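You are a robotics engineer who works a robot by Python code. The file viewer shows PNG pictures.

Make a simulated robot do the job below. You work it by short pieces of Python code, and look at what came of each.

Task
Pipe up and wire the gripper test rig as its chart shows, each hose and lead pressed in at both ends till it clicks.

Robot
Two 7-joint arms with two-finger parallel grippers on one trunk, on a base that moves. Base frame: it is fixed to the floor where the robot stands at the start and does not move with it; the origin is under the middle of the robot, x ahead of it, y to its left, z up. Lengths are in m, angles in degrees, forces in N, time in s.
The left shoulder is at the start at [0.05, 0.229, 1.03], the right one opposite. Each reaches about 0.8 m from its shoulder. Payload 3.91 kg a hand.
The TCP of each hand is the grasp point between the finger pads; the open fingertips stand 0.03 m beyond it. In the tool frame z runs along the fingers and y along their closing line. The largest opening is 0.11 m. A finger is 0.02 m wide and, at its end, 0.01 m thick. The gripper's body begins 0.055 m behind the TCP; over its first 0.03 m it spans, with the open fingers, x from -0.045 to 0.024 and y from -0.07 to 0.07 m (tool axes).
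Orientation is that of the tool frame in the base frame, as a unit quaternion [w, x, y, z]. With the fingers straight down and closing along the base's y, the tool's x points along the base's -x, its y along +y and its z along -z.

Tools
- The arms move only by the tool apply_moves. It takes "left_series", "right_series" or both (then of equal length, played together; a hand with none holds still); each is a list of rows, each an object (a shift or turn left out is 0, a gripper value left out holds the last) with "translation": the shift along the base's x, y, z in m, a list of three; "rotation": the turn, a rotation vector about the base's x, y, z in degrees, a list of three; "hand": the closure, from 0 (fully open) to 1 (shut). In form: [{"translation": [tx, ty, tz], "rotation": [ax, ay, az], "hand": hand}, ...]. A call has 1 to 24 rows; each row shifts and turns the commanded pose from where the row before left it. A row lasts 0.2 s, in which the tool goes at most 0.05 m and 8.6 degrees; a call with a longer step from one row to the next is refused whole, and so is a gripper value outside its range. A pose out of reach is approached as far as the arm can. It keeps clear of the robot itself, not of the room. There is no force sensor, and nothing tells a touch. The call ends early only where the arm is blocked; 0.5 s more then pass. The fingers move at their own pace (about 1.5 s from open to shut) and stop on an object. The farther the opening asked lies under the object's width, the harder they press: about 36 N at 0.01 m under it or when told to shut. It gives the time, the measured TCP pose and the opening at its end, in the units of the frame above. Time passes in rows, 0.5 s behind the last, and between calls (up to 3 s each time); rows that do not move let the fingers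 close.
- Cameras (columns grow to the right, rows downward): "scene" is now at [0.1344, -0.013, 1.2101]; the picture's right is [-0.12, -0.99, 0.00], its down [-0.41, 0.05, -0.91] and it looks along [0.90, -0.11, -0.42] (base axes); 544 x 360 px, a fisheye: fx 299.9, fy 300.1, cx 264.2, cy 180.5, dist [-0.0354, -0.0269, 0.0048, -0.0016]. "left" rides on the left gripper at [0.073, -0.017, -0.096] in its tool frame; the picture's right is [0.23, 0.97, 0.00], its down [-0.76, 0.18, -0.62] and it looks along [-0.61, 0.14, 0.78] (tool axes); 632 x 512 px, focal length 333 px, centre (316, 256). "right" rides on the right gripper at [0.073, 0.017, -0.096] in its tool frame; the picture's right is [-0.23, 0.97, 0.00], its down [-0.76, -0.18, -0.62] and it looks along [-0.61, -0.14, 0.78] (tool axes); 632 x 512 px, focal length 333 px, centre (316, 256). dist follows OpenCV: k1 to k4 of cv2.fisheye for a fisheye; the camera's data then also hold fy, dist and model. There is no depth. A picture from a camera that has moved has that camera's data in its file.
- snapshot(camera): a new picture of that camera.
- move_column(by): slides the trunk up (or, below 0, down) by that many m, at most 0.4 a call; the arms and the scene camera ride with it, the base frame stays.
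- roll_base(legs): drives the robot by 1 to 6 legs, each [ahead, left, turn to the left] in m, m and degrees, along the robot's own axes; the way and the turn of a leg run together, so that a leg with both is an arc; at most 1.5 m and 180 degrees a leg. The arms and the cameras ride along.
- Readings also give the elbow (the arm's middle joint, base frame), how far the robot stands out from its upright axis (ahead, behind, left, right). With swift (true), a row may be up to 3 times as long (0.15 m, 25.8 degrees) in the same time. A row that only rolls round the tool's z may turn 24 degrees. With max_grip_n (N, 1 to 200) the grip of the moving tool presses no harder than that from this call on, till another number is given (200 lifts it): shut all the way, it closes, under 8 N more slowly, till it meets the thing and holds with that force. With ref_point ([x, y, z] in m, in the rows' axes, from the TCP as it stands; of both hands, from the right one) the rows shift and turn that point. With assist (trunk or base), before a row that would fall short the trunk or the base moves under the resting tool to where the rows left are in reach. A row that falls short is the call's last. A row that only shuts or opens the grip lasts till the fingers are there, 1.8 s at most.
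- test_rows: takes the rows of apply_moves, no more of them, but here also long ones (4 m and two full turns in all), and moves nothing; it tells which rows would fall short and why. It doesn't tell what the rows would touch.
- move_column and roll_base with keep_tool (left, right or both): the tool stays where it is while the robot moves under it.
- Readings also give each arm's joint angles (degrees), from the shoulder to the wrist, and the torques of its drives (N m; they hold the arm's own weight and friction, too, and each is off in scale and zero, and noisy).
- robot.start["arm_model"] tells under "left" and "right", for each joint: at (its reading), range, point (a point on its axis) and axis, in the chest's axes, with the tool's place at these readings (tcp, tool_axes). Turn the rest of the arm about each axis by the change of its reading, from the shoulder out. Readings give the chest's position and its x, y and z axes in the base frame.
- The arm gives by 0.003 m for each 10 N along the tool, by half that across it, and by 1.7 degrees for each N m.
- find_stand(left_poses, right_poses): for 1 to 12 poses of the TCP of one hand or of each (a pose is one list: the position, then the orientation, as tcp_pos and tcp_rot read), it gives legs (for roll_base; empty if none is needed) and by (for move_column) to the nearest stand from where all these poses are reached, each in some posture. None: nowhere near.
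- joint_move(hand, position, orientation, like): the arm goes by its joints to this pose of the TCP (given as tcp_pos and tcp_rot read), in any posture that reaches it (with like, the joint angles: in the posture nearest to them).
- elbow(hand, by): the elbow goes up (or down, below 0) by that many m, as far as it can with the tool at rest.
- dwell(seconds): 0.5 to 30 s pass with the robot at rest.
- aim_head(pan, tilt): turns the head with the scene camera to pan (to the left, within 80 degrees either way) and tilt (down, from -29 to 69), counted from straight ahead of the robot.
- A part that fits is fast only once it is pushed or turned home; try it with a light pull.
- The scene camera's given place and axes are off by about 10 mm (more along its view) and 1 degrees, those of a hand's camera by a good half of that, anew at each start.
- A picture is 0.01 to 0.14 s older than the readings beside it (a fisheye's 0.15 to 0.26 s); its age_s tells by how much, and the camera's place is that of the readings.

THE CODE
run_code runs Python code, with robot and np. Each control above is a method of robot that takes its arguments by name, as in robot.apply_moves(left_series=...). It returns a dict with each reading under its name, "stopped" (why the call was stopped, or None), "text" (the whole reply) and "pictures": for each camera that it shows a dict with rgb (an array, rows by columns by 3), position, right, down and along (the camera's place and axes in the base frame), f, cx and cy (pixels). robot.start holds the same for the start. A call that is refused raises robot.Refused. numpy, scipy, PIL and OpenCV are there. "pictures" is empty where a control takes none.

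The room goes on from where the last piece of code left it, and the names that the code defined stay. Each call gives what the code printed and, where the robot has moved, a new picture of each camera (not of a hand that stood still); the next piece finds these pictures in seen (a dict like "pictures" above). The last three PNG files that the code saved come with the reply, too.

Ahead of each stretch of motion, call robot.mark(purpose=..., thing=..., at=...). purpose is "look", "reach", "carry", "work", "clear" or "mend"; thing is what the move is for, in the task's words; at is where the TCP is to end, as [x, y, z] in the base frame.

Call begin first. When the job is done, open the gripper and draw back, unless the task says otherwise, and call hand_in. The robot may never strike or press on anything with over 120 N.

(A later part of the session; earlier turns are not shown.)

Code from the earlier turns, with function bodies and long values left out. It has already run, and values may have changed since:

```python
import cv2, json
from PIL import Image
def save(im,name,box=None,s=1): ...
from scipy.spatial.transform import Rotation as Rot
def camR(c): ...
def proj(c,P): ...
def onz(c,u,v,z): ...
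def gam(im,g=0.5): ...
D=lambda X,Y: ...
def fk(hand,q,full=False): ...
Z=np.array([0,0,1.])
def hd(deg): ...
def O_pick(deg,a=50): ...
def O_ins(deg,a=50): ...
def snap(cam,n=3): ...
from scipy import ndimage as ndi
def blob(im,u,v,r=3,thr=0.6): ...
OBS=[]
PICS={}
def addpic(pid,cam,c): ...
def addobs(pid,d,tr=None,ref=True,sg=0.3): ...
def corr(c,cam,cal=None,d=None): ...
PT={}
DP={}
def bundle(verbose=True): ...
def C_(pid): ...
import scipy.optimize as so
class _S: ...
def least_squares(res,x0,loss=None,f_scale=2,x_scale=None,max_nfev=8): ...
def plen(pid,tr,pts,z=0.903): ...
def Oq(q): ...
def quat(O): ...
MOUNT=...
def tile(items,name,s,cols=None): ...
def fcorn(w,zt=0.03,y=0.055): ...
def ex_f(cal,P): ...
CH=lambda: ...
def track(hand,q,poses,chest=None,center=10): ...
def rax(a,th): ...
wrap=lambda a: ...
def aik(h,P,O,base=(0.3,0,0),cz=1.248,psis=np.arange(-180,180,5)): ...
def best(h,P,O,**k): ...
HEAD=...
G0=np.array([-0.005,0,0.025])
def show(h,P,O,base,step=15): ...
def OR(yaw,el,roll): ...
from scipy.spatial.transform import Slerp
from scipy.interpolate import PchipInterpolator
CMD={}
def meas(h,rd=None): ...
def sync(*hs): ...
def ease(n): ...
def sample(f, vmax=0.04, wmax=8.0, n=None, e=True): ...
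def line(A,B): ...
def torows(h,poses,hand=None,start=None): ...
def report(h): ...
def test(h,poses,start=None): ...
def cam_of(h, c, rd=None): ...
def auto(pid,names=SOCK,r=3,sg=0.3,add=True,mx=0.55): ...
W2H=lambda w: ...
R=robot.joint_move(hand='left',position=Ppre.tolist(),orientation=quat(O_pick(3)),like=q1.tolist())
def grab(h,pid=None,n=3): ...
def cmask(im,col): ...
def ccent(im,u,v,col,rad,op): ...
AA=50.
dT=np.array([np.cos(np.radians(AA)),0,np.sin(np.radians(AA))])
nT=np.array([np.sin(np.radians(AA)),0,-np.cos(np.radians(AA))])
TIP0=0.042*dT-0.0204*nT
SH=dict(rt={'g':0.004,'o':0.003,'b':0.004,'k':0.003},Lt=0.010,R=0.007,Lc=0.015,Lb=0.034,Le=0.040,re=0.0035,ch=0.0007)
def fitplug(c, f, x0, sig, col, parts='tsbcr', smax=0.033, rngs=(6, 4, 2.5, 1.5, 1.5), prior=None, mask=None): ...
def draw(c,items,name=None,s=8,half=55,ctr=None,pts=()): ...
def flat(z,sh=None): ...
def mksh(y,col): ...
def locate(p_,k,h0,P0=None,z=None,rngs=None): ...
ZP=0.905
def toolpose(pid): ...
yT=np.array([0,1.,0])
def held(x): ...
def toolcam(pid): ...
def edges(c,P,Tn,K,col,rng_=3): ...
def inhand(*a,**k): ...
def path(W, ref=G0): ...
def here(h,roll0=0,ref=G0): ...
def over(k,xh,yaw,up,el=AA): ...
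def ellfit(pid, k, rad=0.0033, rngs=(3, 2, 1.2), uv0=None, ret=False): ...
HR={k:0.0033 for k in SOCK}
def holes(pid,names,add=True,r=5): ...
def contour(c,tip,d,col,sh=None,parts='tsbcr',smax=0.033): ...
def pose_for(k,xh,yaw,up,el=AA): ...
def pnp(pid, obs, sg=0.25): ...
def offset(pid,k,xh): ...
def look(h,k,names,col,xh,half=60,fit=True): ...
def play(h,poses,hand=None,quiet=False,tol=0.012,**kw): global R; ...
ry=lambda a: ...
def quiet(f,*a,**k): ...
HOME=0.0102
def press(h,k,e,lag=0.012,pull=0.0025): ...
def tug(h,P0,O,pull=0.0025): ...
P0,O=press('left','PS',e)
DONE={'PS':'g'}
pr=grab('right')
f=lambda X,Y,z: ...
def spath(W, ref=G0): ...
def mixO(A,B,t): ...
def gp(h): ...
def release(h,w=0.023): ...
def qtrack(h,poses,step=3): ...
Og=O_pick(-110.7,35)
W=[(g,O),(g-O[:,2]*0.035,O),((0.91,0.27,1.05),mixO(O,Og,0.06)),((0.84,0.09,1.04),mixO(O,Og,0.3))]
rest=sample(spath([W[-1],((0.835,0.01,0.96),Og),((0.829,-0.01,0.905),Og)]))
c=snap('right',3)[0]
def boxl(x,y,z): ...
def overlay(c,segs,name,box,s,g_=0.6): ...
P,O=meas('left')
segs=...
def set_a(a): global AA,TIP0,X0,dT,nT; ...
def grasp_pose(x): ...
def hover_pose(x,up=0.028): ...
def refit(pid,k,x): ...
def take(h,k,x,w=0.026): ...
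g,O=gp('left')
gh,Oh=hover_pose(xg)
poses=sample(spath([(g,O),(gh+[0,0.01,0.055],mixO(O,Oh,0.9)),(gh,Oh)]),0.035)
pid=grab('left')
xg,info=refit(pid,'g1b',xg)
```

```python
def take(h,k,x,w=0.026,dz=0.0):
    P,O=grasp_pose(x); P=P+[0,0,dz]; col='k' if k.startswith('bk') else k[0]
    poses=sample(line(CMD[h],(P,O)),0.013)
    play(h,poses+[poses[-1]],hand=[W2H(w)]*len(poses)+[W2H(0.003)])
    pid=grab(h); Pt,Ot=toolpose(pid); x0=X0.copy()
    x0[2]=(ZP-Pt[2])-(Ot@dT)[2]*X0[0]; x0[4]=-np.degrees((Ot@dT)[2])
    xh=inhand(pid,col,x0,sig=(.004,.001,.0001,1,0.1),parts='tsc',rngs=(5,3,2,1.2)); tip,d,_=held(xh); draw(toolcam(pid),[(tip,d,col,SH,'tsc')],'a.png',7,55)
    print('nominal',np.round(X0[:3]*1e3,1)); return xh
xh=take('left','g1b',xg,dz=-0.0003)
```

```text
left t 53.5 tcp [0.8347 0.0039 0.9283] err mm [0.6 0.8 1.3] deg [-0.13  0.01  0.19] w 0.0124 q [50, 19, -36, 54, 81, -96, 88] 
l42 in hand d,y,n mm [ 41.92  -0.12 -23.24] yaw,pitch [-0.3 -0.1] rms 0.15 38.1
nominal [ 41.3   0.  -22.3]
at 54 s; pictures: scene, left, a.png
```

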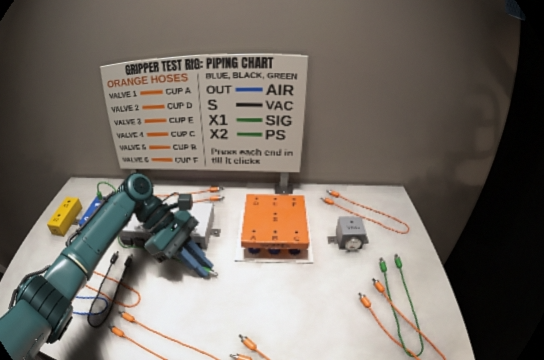

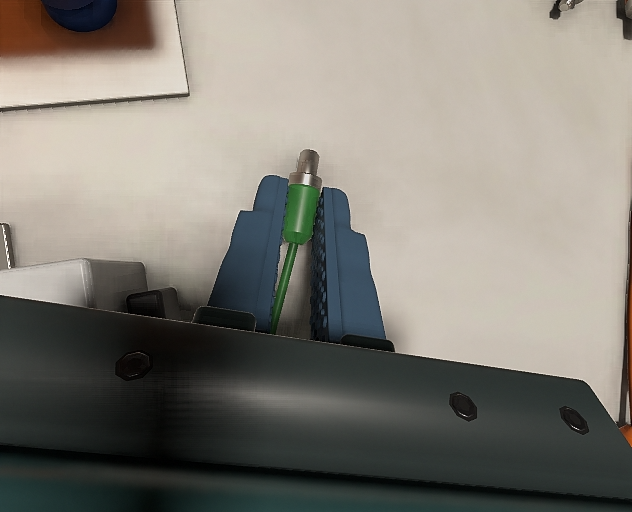

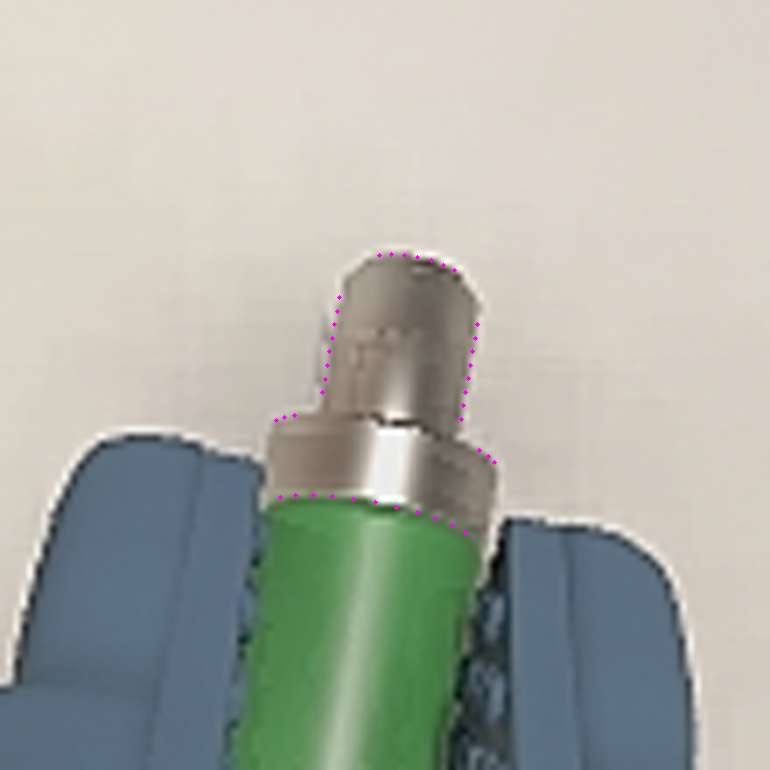

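```python
def above(k,xh,yaw,up,back=0):
    O=OR(yaw,AA,0); return PT[k]+[0,0,up]+O@(G0-held(xh)[0])-hd(yaw)*back,O
def hoverlook(h,k,names,col,xh):
    pid,x,e=look(h,k,names,col,xh); return x,e
g,O=gp('left'); gi,Oi=above('X2',xh,10,0.004)
W=[(g,O),(g+[-0.003,0.01,0.05],mixO(O,Oi,0.05)),((0.815,0.17,0.99),mixO(O,Oi,0.45)),((0.835,0.35,0.995),mixO(O,Oi,0.9)),above('X2',xh,10,0.028,0.012),(gi,Oi)]
poses=sample(spath(W),0.04); print(len(poses)); qtrack('left',poses,4)
robot.mark(purpose='carry',thing='green lead to X2',at=poses[-1][0].tolist())
play('left',poses)
x,e=hoverlook('left','X2',['X2','X1','OUT'],'g',xh)
```

```text
18
([69, 41, -69, 77, 97, -85, 89], 0.0)
([74, 61, -77, 94, 84, -77, 73], 0.0)
([64, 76, -72, 101, 65, -58, 54], 0.0)
([56, 72, -65, 78, 65, -37, 25], 0.0)
([55, 64, -62, 63, 68, -33, 13], 0.0)
left t 57.7 tcp [0.9115 0.4281 0.9856] err mm [-1.5  1.3  0.9] deg [-0.03  0.27  0.17] w 0.0124 q [42, 58, -36, 64, 60, -41, 6] 
l43 X2 [309.2 127.2] d [  1.4 -14. ] blob [0.7 3.2] r 4.15 rms 0.34 w 0.82 
l43 X1 [275.8 178.7] d [1.9 2.9] blob [-2.2  1.8] r 6.92 rms 0.20 w 0.52 BAD
OUT none
pnp [1.9 0.9 4.5] [ 0.05 -0.18  0.01] res [-0.   0.2]
l43 in hand d,y,n mm [ 41.77  -0.23 -23.22] yaw,pitch [-0.38 -0.06] rms 0.26 38.5
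tip-hole mm [ 0.62  2.08 10.03] tool-cmd [0.68 2.11 5.9 ] axis [ 0.001 -0.005 -1.   ]
at 58 s; pictures: scene, left, a.png
```

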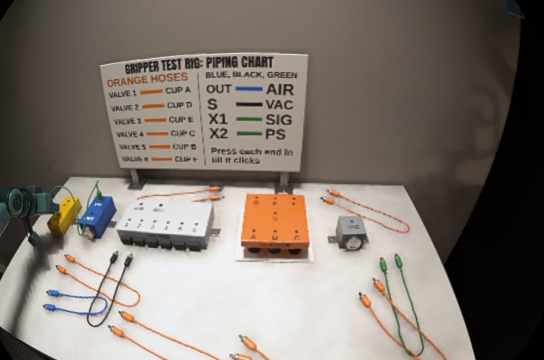

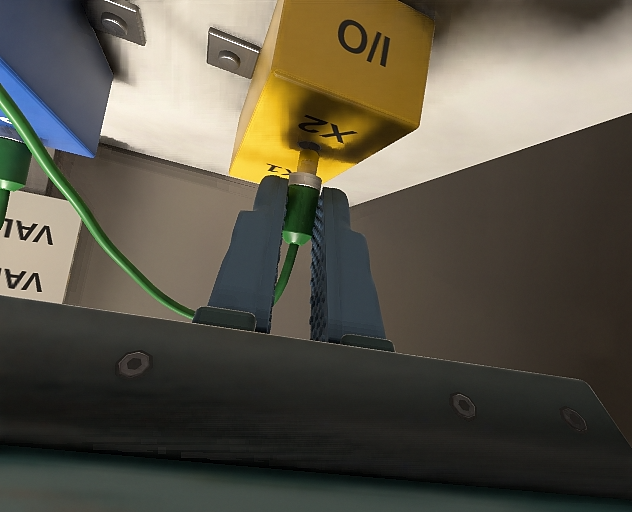

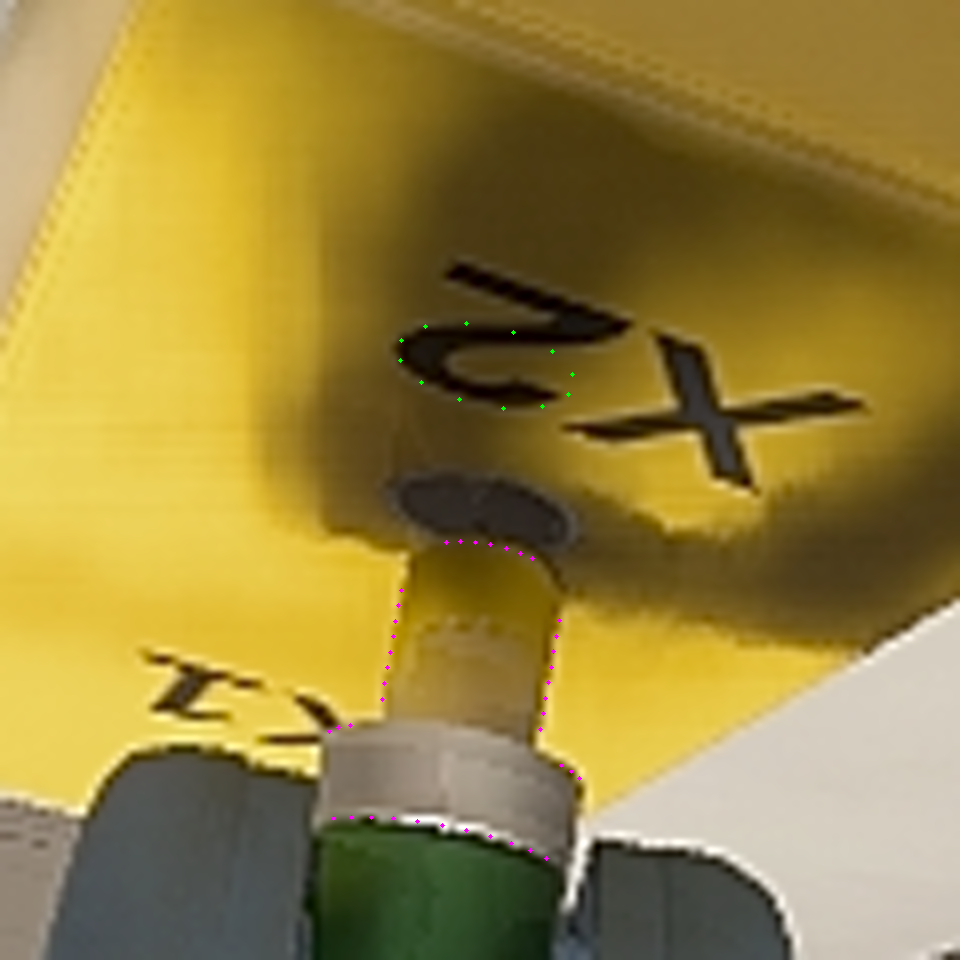

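```python
def occl(h,xh=None,w=0.014):
    # mask of what hand and plug hide in the hand's picture
    m=corr(MOUNT[h],h); M=np.zeros((512,632),np.uint8)
    def hull(V): cv2.fillConvexPoly(M,cv2.convexHull(np.round(proj(m,np.array(V))).astype(np.int32)),1)
    for s in(-1,1):
        hull([[a,s*(w/2+t),z] for a in(-.0095,.0095) for t,z in((0,.0302),(.009,.0302),(.010,.012),(0,.012))])
        hull([[a,s*(w/2+t),z] for a in(-.012,.012) for t,z in((0,.014),(.014,.014),(.017,-.05),(0,-.05))])
    hull([[a,b_,z] for a in(-.024,.0245) for b_ in(-.058,.058) for z in(-.055,-.075)]); M[385:]=1
    if xh is not None:
        tip,d,_=held(xh); an=np.radians(np.arange(0,360,20)); e1=np.cross(d,yT); e1/=np.linalg.norm(e1); e2=np.cross(d,e1)
        for r_,s0,s1 in((0.0043,0,0.011),(0.0072,0.0108,0.04)):
            hull([tip-d*s+r_*(np.cos(a)*e1+np.sin(a)*e2) for a in an for s in(s0,s1)])
    return cv2.dilate(M,np.ones((3,3),np.uint8))>0
def findhole(pid,k,M=None,sr=9):
    c=C_(pid); L=np.log(c['rgb'].astype(np.float32)+12); an=np.radians(np.arange(0,360,10)); U=np.stack([np.cos(an),np.sin(an),0*an],1); Tn=np.stack([-np.sin(an),np.cos(an),0*an],1)
    if (PT[k]-c['position'])@c['along']<0.03: return None
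    uv=proj(c,PT[k]+U*HR[k]); t=proj(c,PT[k]+U*HR[k]+Tn*1e-5)-uv; t/=np.linalg.norm(t,axis=1)[:,None]; n=np.stack([t[:,1],-t[:,0]],1); n*=np.sign(((uv-uv.mean(0))*n).sum(1))[:,None]
    def samp(X): return cv2.remap(L,X[...,0].astype(np.float32),X[...,1].astype(np.float32),cv2.INTER_LINEAR,borderMode=cv2.BORDER_REPLICATE)
    def vis(X):
        u=np.round(X).astype(int); ok=(u[...,0]>1)&(u[...,0]<630)&(u[...,1]>1)&(u[...,1]<510)
        return ok&~M[np.clip(u[...,1],0,511),np.clip(u[...,0],0,631)] if M is not None else ok
    D=np.array([(a,b_) for a in np.arange(-sr,sr+.1,.5) for b_ in np.arange(-sr,sr+.1,.5)]); X=uv[None]+D[:,None]
    g=(samp(X+n*0.9)-samp(X-n*0.9)).mean(2); v=vis(X); ins=samp(X-n*0.9).mean(2); 
    cnt=v.sum(1); gm=(np.sqrt(np.clip(g,0,1.0))*v).sum(1)/np.maximum(cnt,1)-0.5*(np.clip(-g,0,1)*v).sum(1)/np.maximum(cnt,1); gm[cnt<14]=-1
    i=gm.argmax()
    if gm[i]<0.3: return None
    x=np.r_[D[i],1.0]; ctr=proj(c,PT[k]); pts=lambda x:ctr+x[:2]+(uv-ctr)*x[2]
    for rg in(1.3,1.0):
        p=pts(x); o=np.arange(-rg-2,rg+2.01,0.25); pr=np.exp(samp(p[:,None]+n[:,None]*o[None,:,None])).mean(2)
        g=(ndi.gaussian_filter1d(pr,2,axis=1,order=1)*4)[:,8:-8]; oo=o[8:-8]; ii=np.clip(g.argmax(1),1,len(oo)-2); j=np.arange(len(p))
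        a,b_,c_=g[j,ii-1],g[j,ii],g[j,ii+1]; off=oo[ii]+0.25*np.clip(0.5*(a-c_)/(a-2*b_+c_-1e-9),-1,1); w=np.clip(b_/6,0,1)*vis(p); E=p+n*off[:,None]
        s=so.least_squares(lambda y:np.r_[((pts(y)-E)*n).sum(1)*w/0.3,(y[2]-1)/0.01],x,loss='soft_l1'); x=s.x
    return ctr+x[:2],x[:2],gm[i],np.sqrt((s.fun**2).sum()/max(w.sum(),1))*0.3,w.sum(),x[2]
MASK={}
def holes(pid,names,add=False,xh=None,sr=9,w=0.014):
    M=occl(PICS[pid]['cam'],xh,w); out={}; txt=[]
    for k in names:
        f=findhole(pid,k,M,sr)
        if f is None: txt.append(k+':none'); continue
        ok=f[3]<0.4 and f[4]>=12 and f[2]>0.35
        txt.append('%s:d%s sc%.2f rms%.2f n%d%s'%(k,np.round(f[1],1).tolist(),f[2],f[3],f[4],'' if ok else ' BAD'))
        if ok:
            out[k]=f[0]
            if add: OBS.append((pid,k,f[0][0],f[0][1],0.3))
    print(pid,'; '.join(txt)); return out
HR.update(OUT=0.0041,AIR=0.0041)
for p_,ks in(('l16',['PS','OUT','X1']),('l17',['OUT','X1']),('l19',['OUT','X1']),('l21',['OUT','X1']),('l26',['OUT','X1']),('l36',['OUT','X1']),('l38',['OUT','X1'])):
    set_a(50); holes(p_,ks,True,np.array([0.0413,0,-0.0212,0,0]))
set_a(42); DP.pop('l43'); ob=holes('l43',['X2'],True,xh)
sd=bundle()
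for k in('PS','OUT','X1','X2','AIR','SIG','V1','V6','A','g2a'): print(k,PT[k],np.round(sd[k]*1e3,1))
e=offset('l43','X2',x)
```

```text
l16 PS:d[0.1, -0.3] sc0.93 rms0.14 n26; OUT:d[0.0, -0.9] sc0.94 rms0.24 n36; X1:d[0.7, -0.3] sc1.00 rms0.14 n36
l17 OUT:d[0.1, -0.8] sc0.95 rms0.26 n36; X1:d[0.8, -0.2] sc1.00 rms0.14 n36
l19 OUT:d[0.2, -0.6] sc0.90 rms0.23 n36; X1:d[0.9, -0.3] sc1.00 rms0.15 n36
l21 OUT:d[0.2, -0.7] sc0.92 rms0.23 n36; X1:d[0.8, -0.2] sc1.00 rms0.14 n36
l26 OUT:d[0.1, -0.8] sc0.93 rms0.27 n36; X1:d[0.9, -0.3] sc1.00 rms0.14 n36
l36 OUT:d[0.3, -0.9] sc0.98 rms0.27 n36; X1:d[0.8, -0.3] sc1.00 rms0.14 n36
l38 OUT:d[0.1, -0.8] sc0.92 rms0.26 n36; X1:d[0.9, -0.2] sc1.00 rms0.15 n36
l43 X2:d[1.1, 4.6] sc0.65 rms0.19 n24
scene [-3.3  1.7 23.7] [-0.53  0.11 -0.6 ] +- [2.1 2.4 1. ] [0.19 0.15 0.09]
left [5.7 0.8 9. ] [-0.39  0.12  0.02] +- [0.2 0.2 0.3] [0.07 0.07 0.06]
right [ 0.8 -4.2 -1.5] [0.01 0.44 0.28] +- [0.3 0.3 0.4] [0.08 0.07 0.07]
l11 7 rms 0.09 max 0.19 [0.6 0.1 0.2] [ 0.05 -0.04 -0.06]
l12 3 rms 0.09 max 0.10 [0.3 0.4 0. ] [ 0.   -0.02  0.03]
l13 2 rms 0.11 max 0.15 [-0.4  0.   0.1] [-0.    0.02 -0.  ]
l14 7 rms 0.05 max 0.10 [0.3 1.2 0.2] [ 0.05 -0.01  0.06]
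l15 4 rms 0.06 max 0.12 [ 0.5 -0.8  0.3] [-0.03 -0.    0.  ]
l16 3 rms 0.04 max 0.07 [-0.5  0.9  0.5] [ 0.01 -0.    0.04]
l17 2 rms 0.05 max 0.09 [-0.1  0.3 -0.5] [-0.03  0.02  0.02]
l19 2 rms 0.07 max 0.11 [-0.1 -0.2 -0.3] [ 0.03 -0.01 -0.04]
l21 2 rms 0.01 max 0.01 [ 0.1 -0.2  0.1] [-0.   -0.   -0.01]
l26 2 rms 0.05 max 0.07 [-0.3 -0.  -0.5] [ 0.02 -0.   -0.03]
l36 2 rms 0.03 max 0.04 [-0.5 -0.5 -0.2] [-0.01  0.01  0.02]
l38 2 rms 0.04 max 0.05 [ 0.   0.2 -0.4] [ 0.01  0.   -0.02]
l40 9 rms 0.07 max 0.23 [-0.3 -0.1  0.2] [-0.01  0.01  0.01]
l43 1 rms 0.04 max 0.04 [-0.1 -0.7 -0.6] [-0.01  0.02 -0.02]
left2 30 rms 0.16 max 0.58 [ 0.4 -0.   0.5] [ 0.01 -0.08  0.01]
left3 20 rms 0.05 max 0.12 [ 0.  -0.1  0.1] [-0.02 -0.    0.  ]
right1 26 rms 0.28 max 0.91 [ 0.3 -0.1 -0.2] [-0.01 -0.05 -0.04]
right2 33 rms 0.21 max 0.91 [-0.   0.   0.4] [0.05 0.01 0.01]
right3 20 rms 0.05 max 0.10 [-0.4 -0.4  0.2] [-0.01  0.03 -0.03]
scene0 10 rms 0.14 max 0.29 [-0.1  0.2 -0.5] [-0.01  0.08  0.02]
scene1 10 rms 0.19 max 0.38 [ 0.2 -0.1  0.2] [-0.01 -0.05 -0.03]
scene2 19 rms 0.14 max 0.43 [ 0.1 -0.   0.2] [ 0.02 -0.03  0.01]
PS [0.9985 0.3042 0.9494] [0.7 0.3 0.4]
OUT [0.9426 0.3056 0.9494] [0.5 0.3 0.4]
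X1 [0.9991 0.4295 0.9394] [0.7 0.6 0.5]
X2 [0.937  0.4311 0.9394] [0.6 0.6 0.5]
AIR [0.9956 0.1793 0.9438] [0.8 0.4 0.6]
SIG [0.994  0.1243 0.9438] [0.8 0.4 0.6]
V1 [0.9356 0.1909 0.9438] [0.7 0.4 0.6]
V6 [0.931  0.021  0.9438] [0.6 0.3 0.6]
A [ 0.8997 -0.1089  0.9582] [0.7 0.4 0.7]
g2a [ 0.8329 -0.3911  0.9054] [0.7 0.6 0.8]
tip-hole mm [-2.55  0.    3.88] tool-cmd [-1.28  0.47  0.45] axis [-0.002 -0.006 -1.   ]
at 58 s; pictures: none, as the robot has not moved
```

```python
BLK={'V':((0.894,1.009),(-0.003,0.215),'V1'),'C':((0.868,1.025),(-0.222,-0.085),'A'),'B':((0.903,1.017),(0.279,0.332),'PS'),'Y':((0.893,1.019),(0.405,0.455),'X1'),'W':((0.899,0.957),(-0.355,-0.301),'VAC')}
def blk(k): return 'Y' if k[0]=='X' else 'B' if k in('PS','OUT') else 'W' if k=='VAC' else 'V' if k[0]=='V' or k in('AIR','SIG') else 'C'
def lgray(im): return ndi.gaussian_filter(np.log(im.astype(np.float32).mean(2)+12),0.6)
def cloud(pid,k,xh=None,rad=0.075,w=0.014):
    c=C_(pid); L=lgray(c['rgb']); gy,gx=np.gradient(L); mag=np.hypot(gx,gy); M=occl(PICS[pid]['cam'],xh,w); M=cv2.dilate(M.astype(np.uint8),np.ones((5,5),np.uint8))>0
    vv,uu=np.nonzero((mag>0.13)&~M); nx,ny=gx[vv,uu]/mag[vv,uu],gy[vv,uu]/mag[vv,uu]
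    a=ndi.map_coordinates(mag,[vv-ny,uu-nx],order=1); b_=mag[vv,uu]; c_=ndi.map_coordinates(mag,[vv+ny,uu+nx],order=1)
    ok=(b_>=a)&(b_>c_)&(uu>4)&(uu<627)&(vv>4); off=0.5*(a-c_)/(a-2*b_+c_-1e-9); u=(uu+off*nx)[ok]; v=(vv+off*ny)[ok]; nx,ny=nx[ok],ny[ok]
    def bp(u,v):
        d=np.stack([(u-c['cx'])/c['f'],(v-c['cy'])/c['f'],np.ones_like(u)],1)@camR(c).T; return c['position']+d*((PT[k][2]-c['position'][2])/d[:,2])[:,None]
    P=bp(u,v); Tn=bp(u-ny*0.2,v+nx*0.2)-P; (x0,x1),(y0,y1),_=BLK[blk(k)]
    ok=(P[:,0]>x0+.005)&(P[:,0]<x1-.005)&(P[:,1]>y0+.005)&(P[:,1]<y1-.005)&(np.linalg.norm(P-PT[k],axis=1)<rad)
    return P[ok],Tn[ok]/np.linalg.norm(Tn[ok],axis=1)[:,None]
def reg(pid,CL,xh=None,obs={},w=0.014,sr=8):
    P,Tn=CL; h=PICS[pid]['cam']; L=lgray(PICS[pid]['c']['rgb']); M=occl(h,xh,w); d=np.zeros(6); cam=lambda d:corr(PICS[pid]['c'],h,None,d)
    samp=lambda X:cv2.remap(L,X[...,0].astype(np.float32),X[...,1].astype(np.float32),cv2.INTER_LINEAR,borderMode=cv2.BORDER_REPLICATE)
    def geo(d):
        c=cam(d); uv=proj(c,P); t=proj(c,P+Tn*1e-5)-uv; t/=np.linalg.norm(t,axis=1)[:,None]; u=np.round(uv).astype(int)
        ok=(u[:,0]>3)&(u[:,0]<628)&(u[:,1]>3)&(u[:,1]<508)&~M[np.clip(u[:,1],0,511),np.clip(u[:,0],0,631)]; return uv,np.stack([t[:,1],-t[:,0]],1),ok
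    c0=cam(d); best=(-9,None); Rm=camR(c0); step=np.linalg.norm(P.mean(0)-c0['position'])/333
    for a in np.arange(-sr,sr+.1,1):
        for b_ in np.arange(-sr,sr+.1,1):
            dd=np.r_[(Rm[:,0]*a+Rm[:,1]*b_)*step,0,0,0]; uv,n,ok=geo(dd); g=np.clip(samp((uv+n)[None])-samp((uv-n)[None]),-.6,.6)[0]; sc=(g*ok).sum()
            if sc>best[0]: best=(sc,dd)
    d=best[1]
    for rg in(2,1.2,1.0):
        uv,n,ok=geo(d); o=np.arange(-rg-2,rg+2.01,0.25); pr=samp(uv[:,None]+n[:,None]*o[None,:,None])
        g=(ndi.gaussian_filter1d(pr,1.5,axis=1,order=1)*4)[:,8:-8]; oo=o[8:-8]; ii=np.clip(g.argmax(1),1,len(oo)-2); j=np.arange(len(uv))
        a,b_,c_=g[j,ii-1],g[j,ii],g[j,ii+1]; off=oo[ii]+0.25*np.clip(0.5*(a-c_)/(a-2*b_+c_-1e-9),-1,1); wt=np.clip((b_-0.04)/0.08,0,1)*ok*(np.abs(off)<rg-.2); E=uv+n*off[:,None]
        sg=0.35*np.sqrt(max(1,wt.sum()/40))
        s=so.least_squares(lambda y:np.r_[((proj(cam(y),P)-E)*n).sum(1)*wt/sg,y/np.r_[[0.0007]*3,[0.0015]*3],np.concatenate([(proj(cam(y),PT[k])-q)/0.25 for k,q in obs.items()]) if obs else []],d,loss='soft_l1',x_scale=1e-3); d=s.x
    DP[pid]=d; print('reg',np.round(d[:3]*1e3,1),np.round(np.degrees(d[3:]),2),'n %d/%d rms %.2f'%(wt.sum(),ok.sum(),np.sqrt((s.fun[:len(P)]**2).sum()/max(wt.sum(),1))*sg))
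def view(pid,k,col,x,half=60,name='a.png'):
    c=C_(pid); u,v=proj(c,PT[k]); an=np.radians(np.arange(0,360,30)); ring=proj(c,PT[k]+HR[k]*np.stack([np.cos(an),np.sin(an),0*an],1)); tip,d,_=held(x)
    return draw(toolcam(pid),[(tip,d,col,SH,'tsc')],name,6,half,ctr=(u,v+15),pts=[(p,(0,255,0)) for p in ring])
def check(h,k,col,x,CL):
    pid=grab(h); reg(pid,CL,x); x2=quiet(inhand,pid,col,x,sig=(.003,.0002,.0001,0.3,0.1),parts='c',rngs=(3,1.6,1.2)); print('slip %.2f'%((x2[0]-x[0])*1e3),end=' ')
    e=offset(pid,k,x2); return pid,e,view(pid,k,col,x2,name=None)
def insert(h,k,col,x,e,pid0,lag=0.012,pull=0.0022):
    global P0,Oi,CL
    CL=cloud(pid0,k,x); P,Oi=CMD[h]; O=Oi; P0=P-e; t=lambda a:rax(O[:,1],np.radians(a))@O; D=lambda z:P0+[0,0,z]; up=max(0.0015,min(e[2]-0.001,0.003))
    robot.mark(purpose='work',thing='press the plug into '+k+' and try it with a light pull',at=D(-HOME).tolist())
    play(h,[(D(up),O),(D(up/2),O),(D(-0.002),O),(D(-0.0055),t(0.2))],tol=0.04)
    pid,e1,im1=check(h,k,col,x,CL); ims=[im1]; ok=False
    if e1[2]<-0.0013: ok=finish(h,k,col,x,ims,lag,pull)
    else: print('NOT ENTERED')
    Image.fromarray(np.hstack(ims)).save('a.png'); return ok
def finish(h,k,col,x,ims,lag=0.012,pull=0.0022):
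    O=Oi; t=lambda a:rax(O[:,1],np.radians(a))@O; D=lambda z:P0+[0,0,z]
    play(h,[(D(-0.011),t(0.4)),(D(-HOME-lag*.6),t(0.6)),(D(-HOME-lag),t(0.9))],tol=0.04); print(R[h+'_joint torques'])
    pid,e2,im2=check(h,k,col,x,CL)
    if e2[2]>-0.0094: ims.append(im2); print('NOT HOME'); return False
    play(h,[(D(-HOME-0.003),t(0.2)),(D(-HOME+pull),O)],tol=0.04); print(R[h+'_joint torques'])
    pid,e3,im3=check(h,k,col,x,CL); ims.append(im3)
    ok=e3[2]<e2[2]+0.0005; print('HOLDS' if ok else 'CAME LOOSE')
    if ok: DONE[k]=col
    return ok
ok=insert('left','X2','g',x,e,'l43')
```

```text
left t 58.9 tcp [0.9144 0.4269 0.9777] err mm [-1.2  0.1  2.3] deg [0.   0.07 0.17] w 0.0124 q [42, 57, -36, 62, 60, -40, 6] 
reg [ 0.   0.2 -0.6] [0.01 0.1  0.01] n 239/283 rms 0.29
slip -0.18 tip-hole mm [ 0.61  0.05 -4.12] tool-cmd [-0.63  0.52  1.68] axis [-0.003 -0.007 -1.   ]
left t 59.9 tcp [0.914  0.4265 0.9696] err mm [-1.6 -0.3 10.9] deg [ 0.06 -1.24 -0.13] w 0.0124 q [42, 56, -36, 60, 60, -38, 4] 
[3.57, 5.51, 1.93, 0.03, 0.04, -0.67, 0.01]
reg [-0.1  0.5 -0.2] [0.   0.02 0.02] n 117/154 rms 0.23
slip -0.22 tip-hole mm [  0.21  -0.13 -10.45] tool-cmd [-1.5   0.38 11.75] axis [ 0.008 -0.007 -1.   ]
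left t 60.5 tcp [0.9145 0.4265 0.9701] err mm [-1.1 -0.3 -2.8] deg [ 0.03  0.64 -0.04] w 0.0124 q [42, 57, -36, 61, 60, -40, 5] 
[13.05, 8.19, 7.08, 3.24, 0.0, 1.49, 0.0]
reg [-0.1  0.6  0.1] [0.01 0.01 0.02] n 116/157 rms 0.23
slip -0.21 tip-hole mm [  0.16  -0.05 -10.45] tool-cmd [-0.82  0.38 -2.05] axis [-0.009 -0.006 -1.   ]
HOLDS
at 61 s; pictures: scene, left, a.png
```

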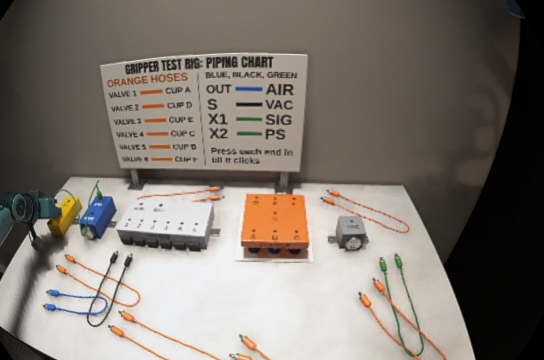

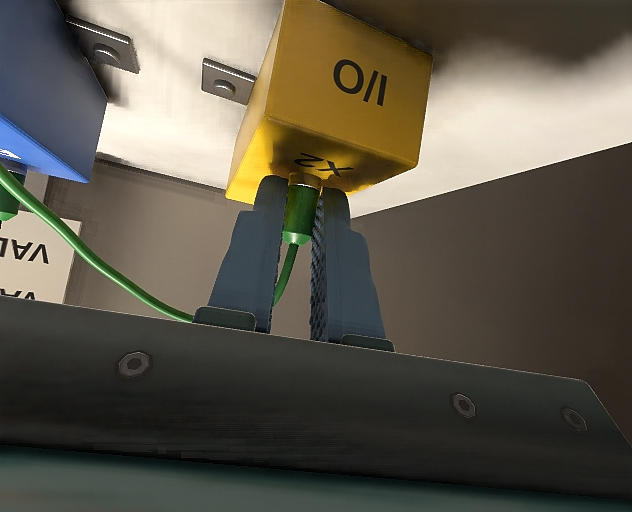

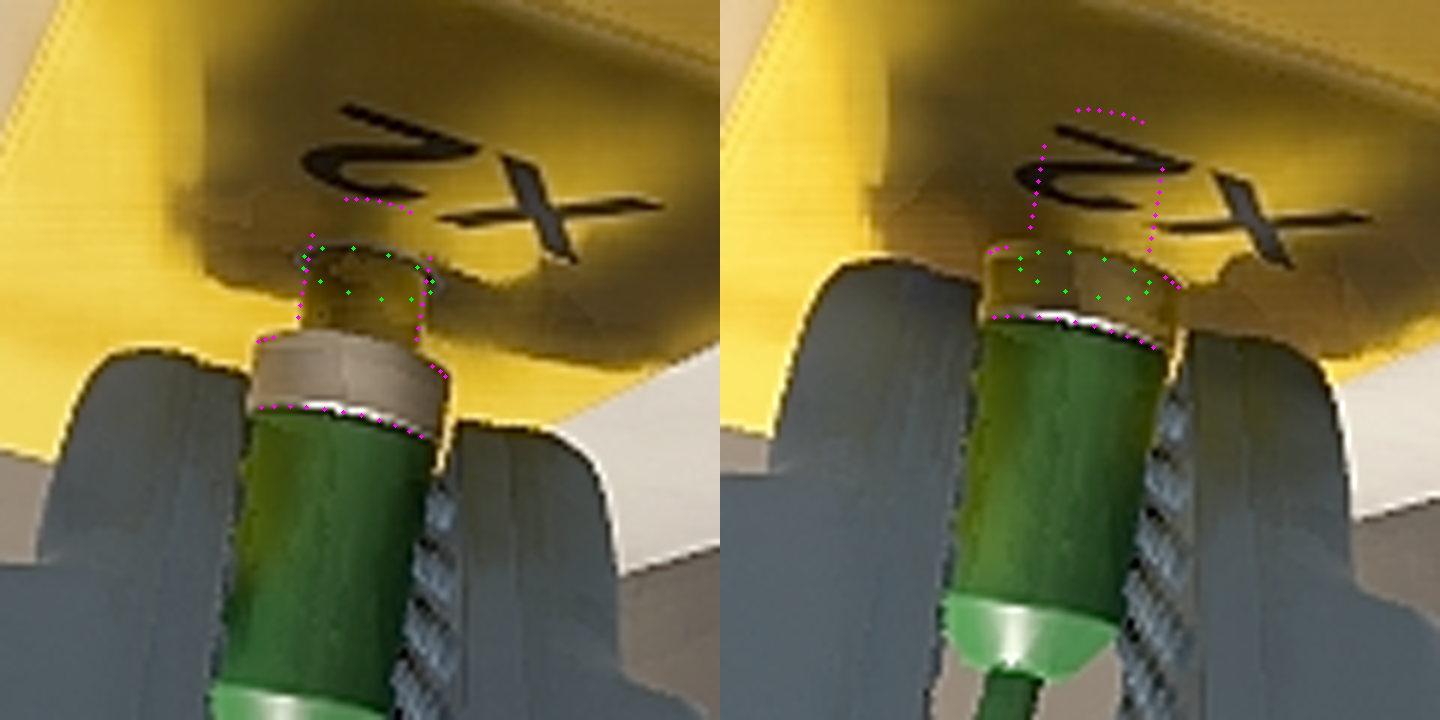

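```python
def headfit(pid,k,h0,P0=None):
    best=None
    for dh in(-24,-12,0,12,24):
        x,info,c,col=locate(pid,k,h0+dh,P0); sc=info['n']*np.exp(-(info['rms']/0.5)**2)
        if best is None or sc>best[0]: best=(sc,x,info)
    return best[1],best[2]
PL={}
for k,p_ in dict(o1a='left2',o1b='left2',o2a='left3',o2b='left3',bla='left3',blb='left3',bka='left3',bkb='left3',o4a='right3',o4b='right3',o5a='right3',o5b='right3',o6a='left3',o6b='left3',g2a='right3',g2b='right3').items():
    x_,info=headfit(p_,k,HEAD[k] if k[:2]!='o4' else 24); 
    if np.linalg.norm(x_[:2]-PT[k][:2])>0.008: x_,info=fitplug(C_(p_),flat(ZP),[*PT[k][:2],HEAD[k]],np.array([.005,.005,15]),k[0] if k[:2]!='bk' else 'k',rngs=(2.5,2,1.2,1.2))
    PL[k]=x_; print(k,x_,info['rms'],info['n'])
for k,uv,h0 in(('o3a',(410,30.5),75),('o3b',(406,53),40)):
    PL[k],info=headfit(pr,k,h0,onz(C_(pr),*uv,ZP)); print(k,PL[k],info['rms'],info['n'])
c=C_('l15'); print('o6 bend',[onz(c,*p,0.900) for p in((165,57),(190,66),(205,77),(211,88),(205,97),(185,98),(150,95))])
c=C_('right3'); print('o5 bend',[onz(c,*p,0.900) for p in((272,231),(256,229),(249,232),(248,238),(256,243))])
def table(bx,ys):
    set_a(50)
    for k in PL:
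        P,O=grasp_pose(PL[k]); s='%4s '%k
        for h in('left','right'):
            s+=h[0]+':'
            for y in ys:
                b_=best(h,P,O,base=(bx,y,0),psis=np.arange(0,121,10)); s+='%4s'%('-' if b_ is None else int(b_[7]))
            s+='   '
        print(s)
    for k in ['X1','OUT','AIR','SIG','V1','V2','V3','V4','V5','V6','A','B','C','D','E','F','S','VAC']:
        s='%4s '%k
        for h in('left','right'):
            s+=h[0]+':'
            for y in ys:
                m=[]
                for yaw in(-25,0,25):
                    O=O_ins(yaw); P=PT[k]+[0,0,0.02]-O@G0; b_=best(h,P,O,base=(bx,y,0),psis=np.arange(0,121,15)); m.append('-' if b_ is None else str(int(b_[7])))
                s+=' %8s'%'/'.join(m)
            s+='   '
        print(s)
table(0.37,(-0.2,-0.13,0,0.1)); set_a(42)
```

```text
o1a [ 0.82    0.3342 73.6294] 0.15 70.0
o1b [ 0.7816  0.3449 74.5179] 0.18 69.0
o2a [ 0.6956  0.1274 71.0227] 0.14 70.9
o2b [ 0.6577  0.1403 71.373 ] 0.16 72.0
bla [ 0.7114  0.3345 98.9041] 0.16 71.0
blb [ 0.6715  0.3268 99.2521] 0.17 70.0
bka [ 0.8352  0.1723 -4.4508] 0.17 69.0
bkb [ 0.839   0.2125 -3.3941] 0.17 70.0
o4a [ 0.7811 -0.3685 21.9104] 0.13 72.0
o4b [ 0.7472 -0.3303 21.8986] 0.16 71.5
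o5a [ 1.1    -0.3276 56.8787] 0.19 68.2
o5b [ 1.0672 -0.3047 54.9715] 0.13 69.9
o6a [  1.0775   0.0033 -79.2098] 0.17 71.9
o6b [  1.1158   0.0105 -78.3   ] 0.25 70.1
g2a [ 0.8337 -0.3913 -2.296 ] 0.18 71.9
g2b [ 0.8409 -0.4322 -1.1232] 0.15 70.0
o3a [ 0.636  -0.0995 74.9792] 0.14 71.7
o3b [ 0.6663 -0.1075 45.6717] 0.12 71.0
o6 bend [array([1.0416, 0.2034, 0.9   ]), array([1.0443, 0.2195, 0.9   ]), array([1.052 , 0.2287, 0.9   ]), array([1.063 , 0.2316, 0.9   ]), array([1.0761, 0.2252, 0.9   ]), array([1.084 , 0.2083, 0.9   ]), array([1.0915, 0.179 , 0.9   ])]
o5 bend [array([ 0.9625, -0.442 ,  0.9   ]), array([ 0.9481, -0.4769,  0.9   ]), array([ 0.9522, -0.496 ,  0.9   ]), array([ 0.9681, -0.5045,  0.9   ]), array([ 0.9869, -0.4908,  0.9   ])]
 o1a l:  32  25  16  16   r:   -   -   0  22   
 o1b l:  33  25  15  15   r:   -   -   1  22   
 o2a l:  13   9  15   5   r:   7  20  29  18   
 o2b l:  10   6  13   5   r:   4  18  25  14   
 bla l:  20  12  12  15   r:   -   -   4  24   
 blb l:  21  12  10  13   r:   -   -   8  27   
 bka l:  28  22  20  27   r:   -   -   4  22   
 bkb l:  33  25  20  24   r:   -   -   -  17   
 o4a l:   -   -   -   -   r:  13  15  27  42   
 o4b l:   3   -   -   -   r:   8   8  17  31   
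 o5a l:   -   -   -   -   r:   -   -   -   -   
 o5b l:   -   -   -   -   r:  36  32   -   -   
 o6a l:   -   -   -   -   r:   -   -   -   -   
 o6b l:   -   -   -   -   r:   -   -   -   -   
 g2a l:   4   -   -   -   r:  20  20  28  40   
 g2b l:   -   -   -   -   r:  21  22  34  45   
 o3a l:   9   2   -   -   r:  18  11   8  14   
 o3b l:   7   2   -   -   r:  18  10   2   6   
  X1 l:  -/20/43 14/51/61 63/65/58 64/55/49   r:    -/-/-    -/-/-    -/-/-    -/-/-   
 OUT l: 59/61/55 62/50/47 46/39/41 41/37/34   r:    -/-/-    -/-/-    -/-/-    -/-/8   
 AIR l: 69/58/53 61/53/46 55/52/37 53/46/33   r:    -/-/-    -/-/-    -/-/7  2/18/28   
 SIG l: 62/53/47 56/51/42 55/52/36 46/37/25   r:    -/-/-    -/-/-   -/8/20 16/28/38   
  V1 l: 54/44/42 46/39/39 39/36/34 41/42/34   r:    -/-/-    -/-/-   -/-/12  7/20/31   
  V2 l: 50/41/40 43/37/39 39/37/34 43/41/33   r:    -/-/-    -/-/-   -/7/18 15/27/37   
  V3 l: 46/38/39 41/36/36 39/39/35 45/40/27   r:    -/-/-    -/-/-  0/14/25 21/33/43   
  V4 l: 43/37/39 39/35/34 41/42/33 45/35/23   r:    -/-/-    -/-/6  8/21/31 25/39/46   
  V5 l: 41/35/36 38/36/34 42/41/32 39/29/17   r:    -/-/-   -/1/13 15/27/37 31/41/43   
  V6 l: 39/35/34 38/37/34 45/40/27 33/23/10   r:    -/-/5   -/9/20 21/33/43 33/42/41   
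   A l: 32/33/29 37/35/27  29/19/6   10/-/-   r: 10/22/32 20/34/41 30/32/31 32/27/30   
   B l: 34/35/28 41/33/20  21/10/-    1/-/-   r: 18/30/41 27/35/36 32/28/30 30/27/32   
   C l: 38/35/25 37/26/14   13/0/-    -/-/-   r: 24/35/38 28/35/32 32/27/30 29/28/35   
   D l: 54/46/35 43/35/22   20/9/-    -/-/-   r:  -/15/25 15/28/37 37/50/56 40/54/59   
   E l: 47/39/27 36/27/13   11/-/-    -/-/-   r:  9/24/33 24/36/45 37/54/58 42/54/60   
   F l: 40/32/19  28/18/2    -/-/-    -/-/-   r: 19/32/41 32/44/51 39/54/58 46/55/63   
   S l: 48/42/30 41/31/19   18/6/-    -/-/-   r: 16/28/38 27/40/49 36/42/43 37/40/46   
 VAC l:  24/13/-   10/-/-    -/-/-    -/-/-   r: 35/39/40 34/37/40 40/40/47 46/49/61
at 61 s; pictures: none, as the robot has not moved
```

```python
def table2(bases,h='left'):
    set_a(50); print(bases)
    for k in PL:
        P,O=grasp_pose(PL[k]); s='%4s '%k
        for bs in bases:
            b_=best(h,P,O,base=bs,psis=np.arange(0,121,10)); s+='%9s'%('-' if b_ is None else int(b_[7]))
        print(s)
    s='bend '
    for bs in bases:
        O=O_pick(0,33); b_=best(h,np.array([1.063,0.2316,0.9])-O@G0,O,base=bs,psis=np.arange(0,121,10)); s+='%9s'%('-' if b_ is None else int(b_[7]))
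    print(s)
    for k in ['X1','OUT','AIR','SIG','V1','V3','V6','A','C','D','E','F','S','VAC']:
        s='%4s '%k
        for bs in bases:
            m=[]
            for yaw in(-25,0,25):
                O=O_ins(yaw); P=PT[k]+[0,0,0.02]-O@G0; b_=best(h,P,O,base=bs,psis=np.arange(0,121,15)); m.append('-' if b_ is None else str(int(b_[7])))
            s+=' %8s'%'/'.join(m)
        print(s)
table2([(0.30,-0.13,-15),(0.30,-0.13,-25),(0.30,-0.18,-15),(0.30,-0.18,-22),(0.32,-0.18,-20)]); set_a(42)
```

```text
[(0.3, -0.13, -15), (0.3, -0.13, -25), (0.3, -0.18, -15), (0.3, -0.18, -22), (0.32, -0.18, -20)]
 o1a        30       29       33       34       33
 o1b        27       31       33       36       36
 o2a         8        7       13       13       12
 o2b         5        8       12        8        6
 bla        15       19       20       23       22
 blb        14       18       20       23       21
 bka        26       22       30       22       21
 bkb        29       21       35       28       28
 o4a         -       10        8       13       11
 o4b         5       12       10       15       11
 o5a         -        -        -        -        -
 o5b         -        -        -        -        -
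 o6a         -        -        -        -        -
 o6b         -        -        -        -        -
 g2a         5       20       17       26       23
 g2b         -        9        7       17       14
 o3a        15       15       15       13       13
 o3b        15       13       12       10       10
bend        37       51       25       38       46
  X1   -/39/52  -/46/59   -/-/36  -/17/43  -/31/49
 OUT  62/56/52 44/46/46 59/64/58 51/48/48 50/47/47
 AIR  66/57/49 59/50/48 68/61/54 67/56/53 63/52/51
 SIG  61/55/45 53/46/43 65/57/49 60/51/48 56/47/46
  V1  51/43/43 46/37/36 57/47/45 51/43/41 50/40/37
  V3  45/39/39 39/32/34 49/41/42 45/37/37 41/33/34
  V6  41/39/35 33/30/32 42/38/34 37/32/33 33/29/32
   A  38/37/29 29/31/26 35/36/30 28/29/28 26/27/27
   C  47/36/28 36/35/25 41/35/28 34/34/26 32/34/25
   D  58/51/38 56/47/38 61/52/38 56/50/38 53/48/37
   E  53/44/31 58/45/37 59/51/39 58/48/38 55/46/37
   F  45/36/20 57/45/37 54/45/32 57/47/38 56/45/37
   S  54/43/35 45/39/31 51/44/35 44/42/33 41/40/31
 VAC   27/15/- 44/32/16 37/26/10 48/38/24 46/35/22
at 61 s; pictures: none, as the robot has not moved
```

```python
set_a(50)
for bs,cz in(((0.365,-0.13,8),1.15),((0.365,-0.13,0),1.12),((0.36,-0.12,10),1.17)):
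    print(bs,cz)
    for nm,(P,O) in dict(o5b=grasp_pose(PL['o5b']),o5a=grasp_pose(PL['o5a']),F=pose_for('F',X0,15,0,50),V6=pose_for('V6',X0,25,0,50),V6b=pose_for('V6',X0,35,0,50),back=(np.array([1.04,-0.06,1.04]),O_ins(25))).items():
        r_=aik('right',P,O,base=bs,cz=cz,psis=[30,60,90]); print(nm,[np.round(x_).astype(int).tolist() for x_ in r_ if x_[5]<0 or nm[0]=='o'])
set_a(42)
```

```text
(0.365, -0.13, 8) 1.15
o5b [[48, 28, -15, 62, 68, -72, 131, 41, 30], [48, 28, -15, 62, -112, 72, -49, 43, 30], [57, 41, -46, 62, 92, -57, 134, 38, 60], [57, 41, -46, 62, -88, 57, -46, 58, 60], [76, 47, -85, 62, 122, -42, 128, 42, 90], [76, 47, -85, 62, -58, 42, -52, 60, 90]]
o5a [[59, 27, -18, 41, 73, -72, 118, 39, 30], [59, 27, -18, 41, -107, 72, -62, 39, 30], [66, 35, -50, 41, 101, -61, 119, 39, 60], [66, 35, -50, 41, -79, 61, -61, 39, 60], [78, 39, -86, 41, 132, -52, 113, 32, 90], [78, 39, -86, 41, -48, 52, -67, 39, 90]]
F [[49, 16, -26, 95, 23, -94, 22, 21, 30], [64, 33, -54, 95, 42, -82, 41, 33, 60], [90, 40, -90, 95, 58, -65, 56, 49, 90]]
V6 [[52, -6, -44, 86, 13, -93, 33, 17, 30], [69, 5, -66, 86, 34, -84, 52, 28, 60], [88, 9, -91, 86, 52, -70, 67, 32, 90]]
V6b [[52, -4, -42, 87, 20, -89, 23, 19, 30], [68, 9, -65, 87, 40, -79, 41, 32, 60], [88, 13, -91, 87, 56, -63, 56, 36, 90]]
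back [[67, -2, -34, 64, 23, -83, 17, 21, 30], [78, 9, -60, 64, 46, -74, 30, 32, 60], [93, 13, -89, 64, 68, -61, 39, 36, 90]]
(0.365, -0.13, 0) 1.12
o5b [[60, 19, -24, 50, 69, -72, 129, 42, 30], [60, 19, -24, 50, -111, 72, -51, 42, 30], [68, 29, -54, 50, 95, -59, 131, 41, 60], [68, 29, -54, 50, -85, 59, -49, 48, 60], [82, 33, -89, 50, 126, -47, 125, 38, 90], [82, 33, -89, 50, -54, 47, -55, 48, 90]]
o5a [[76, 14, -27, 16, 76, -70, 108, 14, 30], [76, 14, -27, 16, -104, 70, -72, 14, 30], [79, 16, -58, 16, 106, -65, 108, 14, 60], [79, 16, -58, 16, -74, 65, -72, 14, 60], [83, 18, -89, 16, 137, -62, 106, 14, 90], [83, 18, -89, 16, -43, 62, -74, 14, 90]]
F [[57, 7, -32, 86, 24, -93, 20, 22, 30], [72, 22, -58, 86, 45, -81, 37, 34, 60], [93, 27, -89, 86, 63, -64, 50, 50, 90]]
V6 [[58, -16, -45, 77, 15, -91, 30, 7, 30], [73, -6, -66, 77, 37, -82, 47, 17, 60], [91, -2, -89, 77, 57, -69, 60, 21, 90]]
V6b [[58, -13, -44, 78, 22, -88, 20, 10, 30], [73, -2, -66, 78, 43, -77, 36, 21, 60], [91, 2, -89, 78, 62, -62, 49, 25, 90]]
back [[76, -14, -34, 47, 25, -78, 13, 9, 30], [85, -6, -60, 47, 50, -71, 23, 17, 60], [96, -2, -87, 47, 74, -60, 29, 21, 90]]
(0.36, -0.12, 10) 1.17
o5b [[45, 30, -12, 60, 69, -71, 127, 44, 30], [45, 30, -12, 60, -111, 71, -53, 44, 30], [54, 43, -43, 60, 94, -56, 130, 42, 60], [54, 43, -43, 60, -86, 56, -50, 58, 60], [73, 50, -83, 60, 124, -42, 124, 40, 90], [73, 50, -83, 60, -56, 42, -56, 58, 90]]
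o5a [[57, 29, -17, 38, 74, -71, 114, 36, 30], [57, 29, -17, 38, -106, 71, -66, 36, 30], [64, 37, -48, 38, 102, -61, 115, 36, 60], [64, 37, -48, 38, -78, 61, -65, 36, 60], [75, 41, -84, 38, 134, -52, 109, 30, 90], [75, 41, -84, 38, -46, 52, -71, 36, 90]]
F [[45, 19, -24, 97, 23, -92, 21, 23, 30], [60, 37, -52, 97, 41, -80, 40, 35, 60], [87, 44, -90, 97, 55, -63, 56, 47, 90]]
V6 [[49, -2, -43, 89, 12, -91, 33, 21, 30], [66, 10, -66, 89, 33, -83, 52, 32, 60], [87, 14, -92, 89, 50, -69, 69, 37, 90]]
V6b [[49, 0, -41, 90, 20, -88, 23, 23, 30], [65, 13, -65, 90, 38, -77, 42, 36, 60], [86, 17, -92, 90, 54, -62, 57, 40, 90]]
back [[64, 2, -33, 67, 23, -82, 17, 25, 30], [75, 13, -60, 67, 45, -73, 31, 36, 60], [91, 18, -90, 67, 66, -59, 41, 41, 90]]
at 61 s; pictures: none, as the robot has not moved
```

```python
def retreat(h,to,Oto,back=0.035,hand=0.032):
    g,O=gp(h); poses=sample(spath([(g,O),(g-O[:,2]*back+[0,0,0.003],O),(to,Oto)]),0.04)
    play(h,poses,hand=[None,None]+[W2H(hand)]*(len(poses)-2))
release('left'); retreat('left',(0.78,0.36,1.17),OR(0,58,0))
pid=grab('left'); holes(pid,['OUT','X1','AIR','V1','V2','V3','SIG'],True,w=0.032)
set_a(50)
gh,Oh=hover_pose(PL['o5a'],0.11); Ppre=gh-hd(57)*0.03-Oh@G0
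robot.mark(purpose='reach',thing='far right orange hose',at=grasp_pose(PL['o5a'])[0].tolist())
R=robot.roll_base(legs=[[0.06,0.005,10]]); print(R['robot x, y, heading'],R['t'],R['stopped'])
R=robot.move_column(by=-0.078); sync(); print(R['chest position'],R['chest axes'],R['left_tcp_pos'],R['right_tcp_pos'])
def base(): 
    a=np.array(R['chest axes']); return (R['chest position'][0],R['chest position'][1],np.degrees(np.arctan2(a[0][1],a[0][0])))
def RB(): return rax(Z,np.radians(base()[2]))
print(base())
r_=aik('right',Ppre,Oh,base=base(),cz=CH()[2],psis=[50,70]); print(np.round(r_))
q0=np.array(R['right_joint angles']); q1=[x_ for x_ in r_ if x_[5]<0][-1][:7]
for s in np.linspace(0,1,11):
    p,o,pts,_=fk('right',q0+(q1-q0)*s,True); print(round(s,1),RB()@p+CH(),RB()@o[:,2],'elbow',RB()@pts[3]+CH())
```

```text
left t 63.1 tcp [0.7608 0.3595 1.1888] err mm [-1.7 -0.5  0.2] deg [ 0.11 -0.05  0.03] w 0.0323 q [46, 85, -25, 101, 84, -81, 13] 
l47 OUT:d[0.4, 0.4] sc1.00 rms0.32 n36; X1:d[0.0, 0.1] sc1.00 rms0.15 n36; AIR:d[0.4, 0.7] sc1.00 rms0.08 n36; V1:d[0.5, 1.0] sc1.00 rms0.09 n36; V2:d[0.8, 1.1] sc1.00 rms0.13 n36; V3:d[1.0, 1.1] sc1.00 rms0.09 n36; SIG:d[0.8, 0.9] sc1.00 rms0.13 n36
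[0.3568, -0.122, 9.9] 64.5 None
[0.357, -0.1219, 1.1704] [[0.9848, 0.1735, 0.0002], [-0.1735, 0.9848, 0.0001], [-0.0002, -0.0001, 1.0]] [0.7284, 0.4428, 1.1109] [0.7021, -0.1938, 1.3842]
(0.357, -0.1219, 9.99171588731307)
[[ 67.  42. -37.  50.  92. -73. 127.  42.  50.]
 [ 67.  42. -37.  50. -88.  73. -53.  42.  50.]
 [ 76.  48. -62.  50. 110. -65. 125.  47.  70.]
 [ 76.  48. -62.  50. -70.  65. -55.  48.  70.]]
0.0 [ 0.702  -0.1946  1.3857] [-0.0002  0.0022 -1.    ] elbow [ 0.5863 -0.432   1.4314]
0.1 [ 0.7065 -0.1259  1.395 ] [-0.2143  0.4479 -0.868 ] elbow [ 0.6192 -0.4372  1.4088]
0.2 [ 0.7228 -0.0813  1.4428] [-0.368   0.784  -0.4999] elbow [ 0.648  -0.443   1.3821]
0.3 [ 0.7728 -0.0742  1.5057] [-0.339   0.9406 -0.0165] elbow [ 0.6722 -0.4495  1.3523]
0.4 [ 0.8608 -0.1056  1.5493] [-0.0967  0.9105  0.4021] elbow [ 0.6913 -0.4568  1.3201]
0.5 [ 0.9708 -0.1653  1.5445] [0.2837 0.7477 0.6004] elbow [ 0.7051 -0.4649  1.2863]
0.6 [ 1.0743 -0.2354  1.4801] [0.6604 0.545  0.5166] elbow [ 0.7136 -0.4738  1.252 ]
0.7 [ 1.1433 -0.2975  1.368 ] [0.8941 0.3977 0.2061] elbow [ 0.7168 -0.4834  1.2179]
0.8 [ 1.1627 -0.3397  1.2365] [ 0.9103  0.368  -0.1898] elbow [ 0.7149 -0.4937  1.1849]
0.9 [ 1.1345 -0.36    1.1178] [ 0.7239  0.4643 -0.5103] elbow [ 0.7082 -0.5046  1.1539]
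1.0 [ 1.0743 -0.3666  1.0352] [ 0.4187  0.6416 -0.6427] elbow [ 0.6972 -0.5159  1.1256]
at 66 s; pictures: scene, right, left
```

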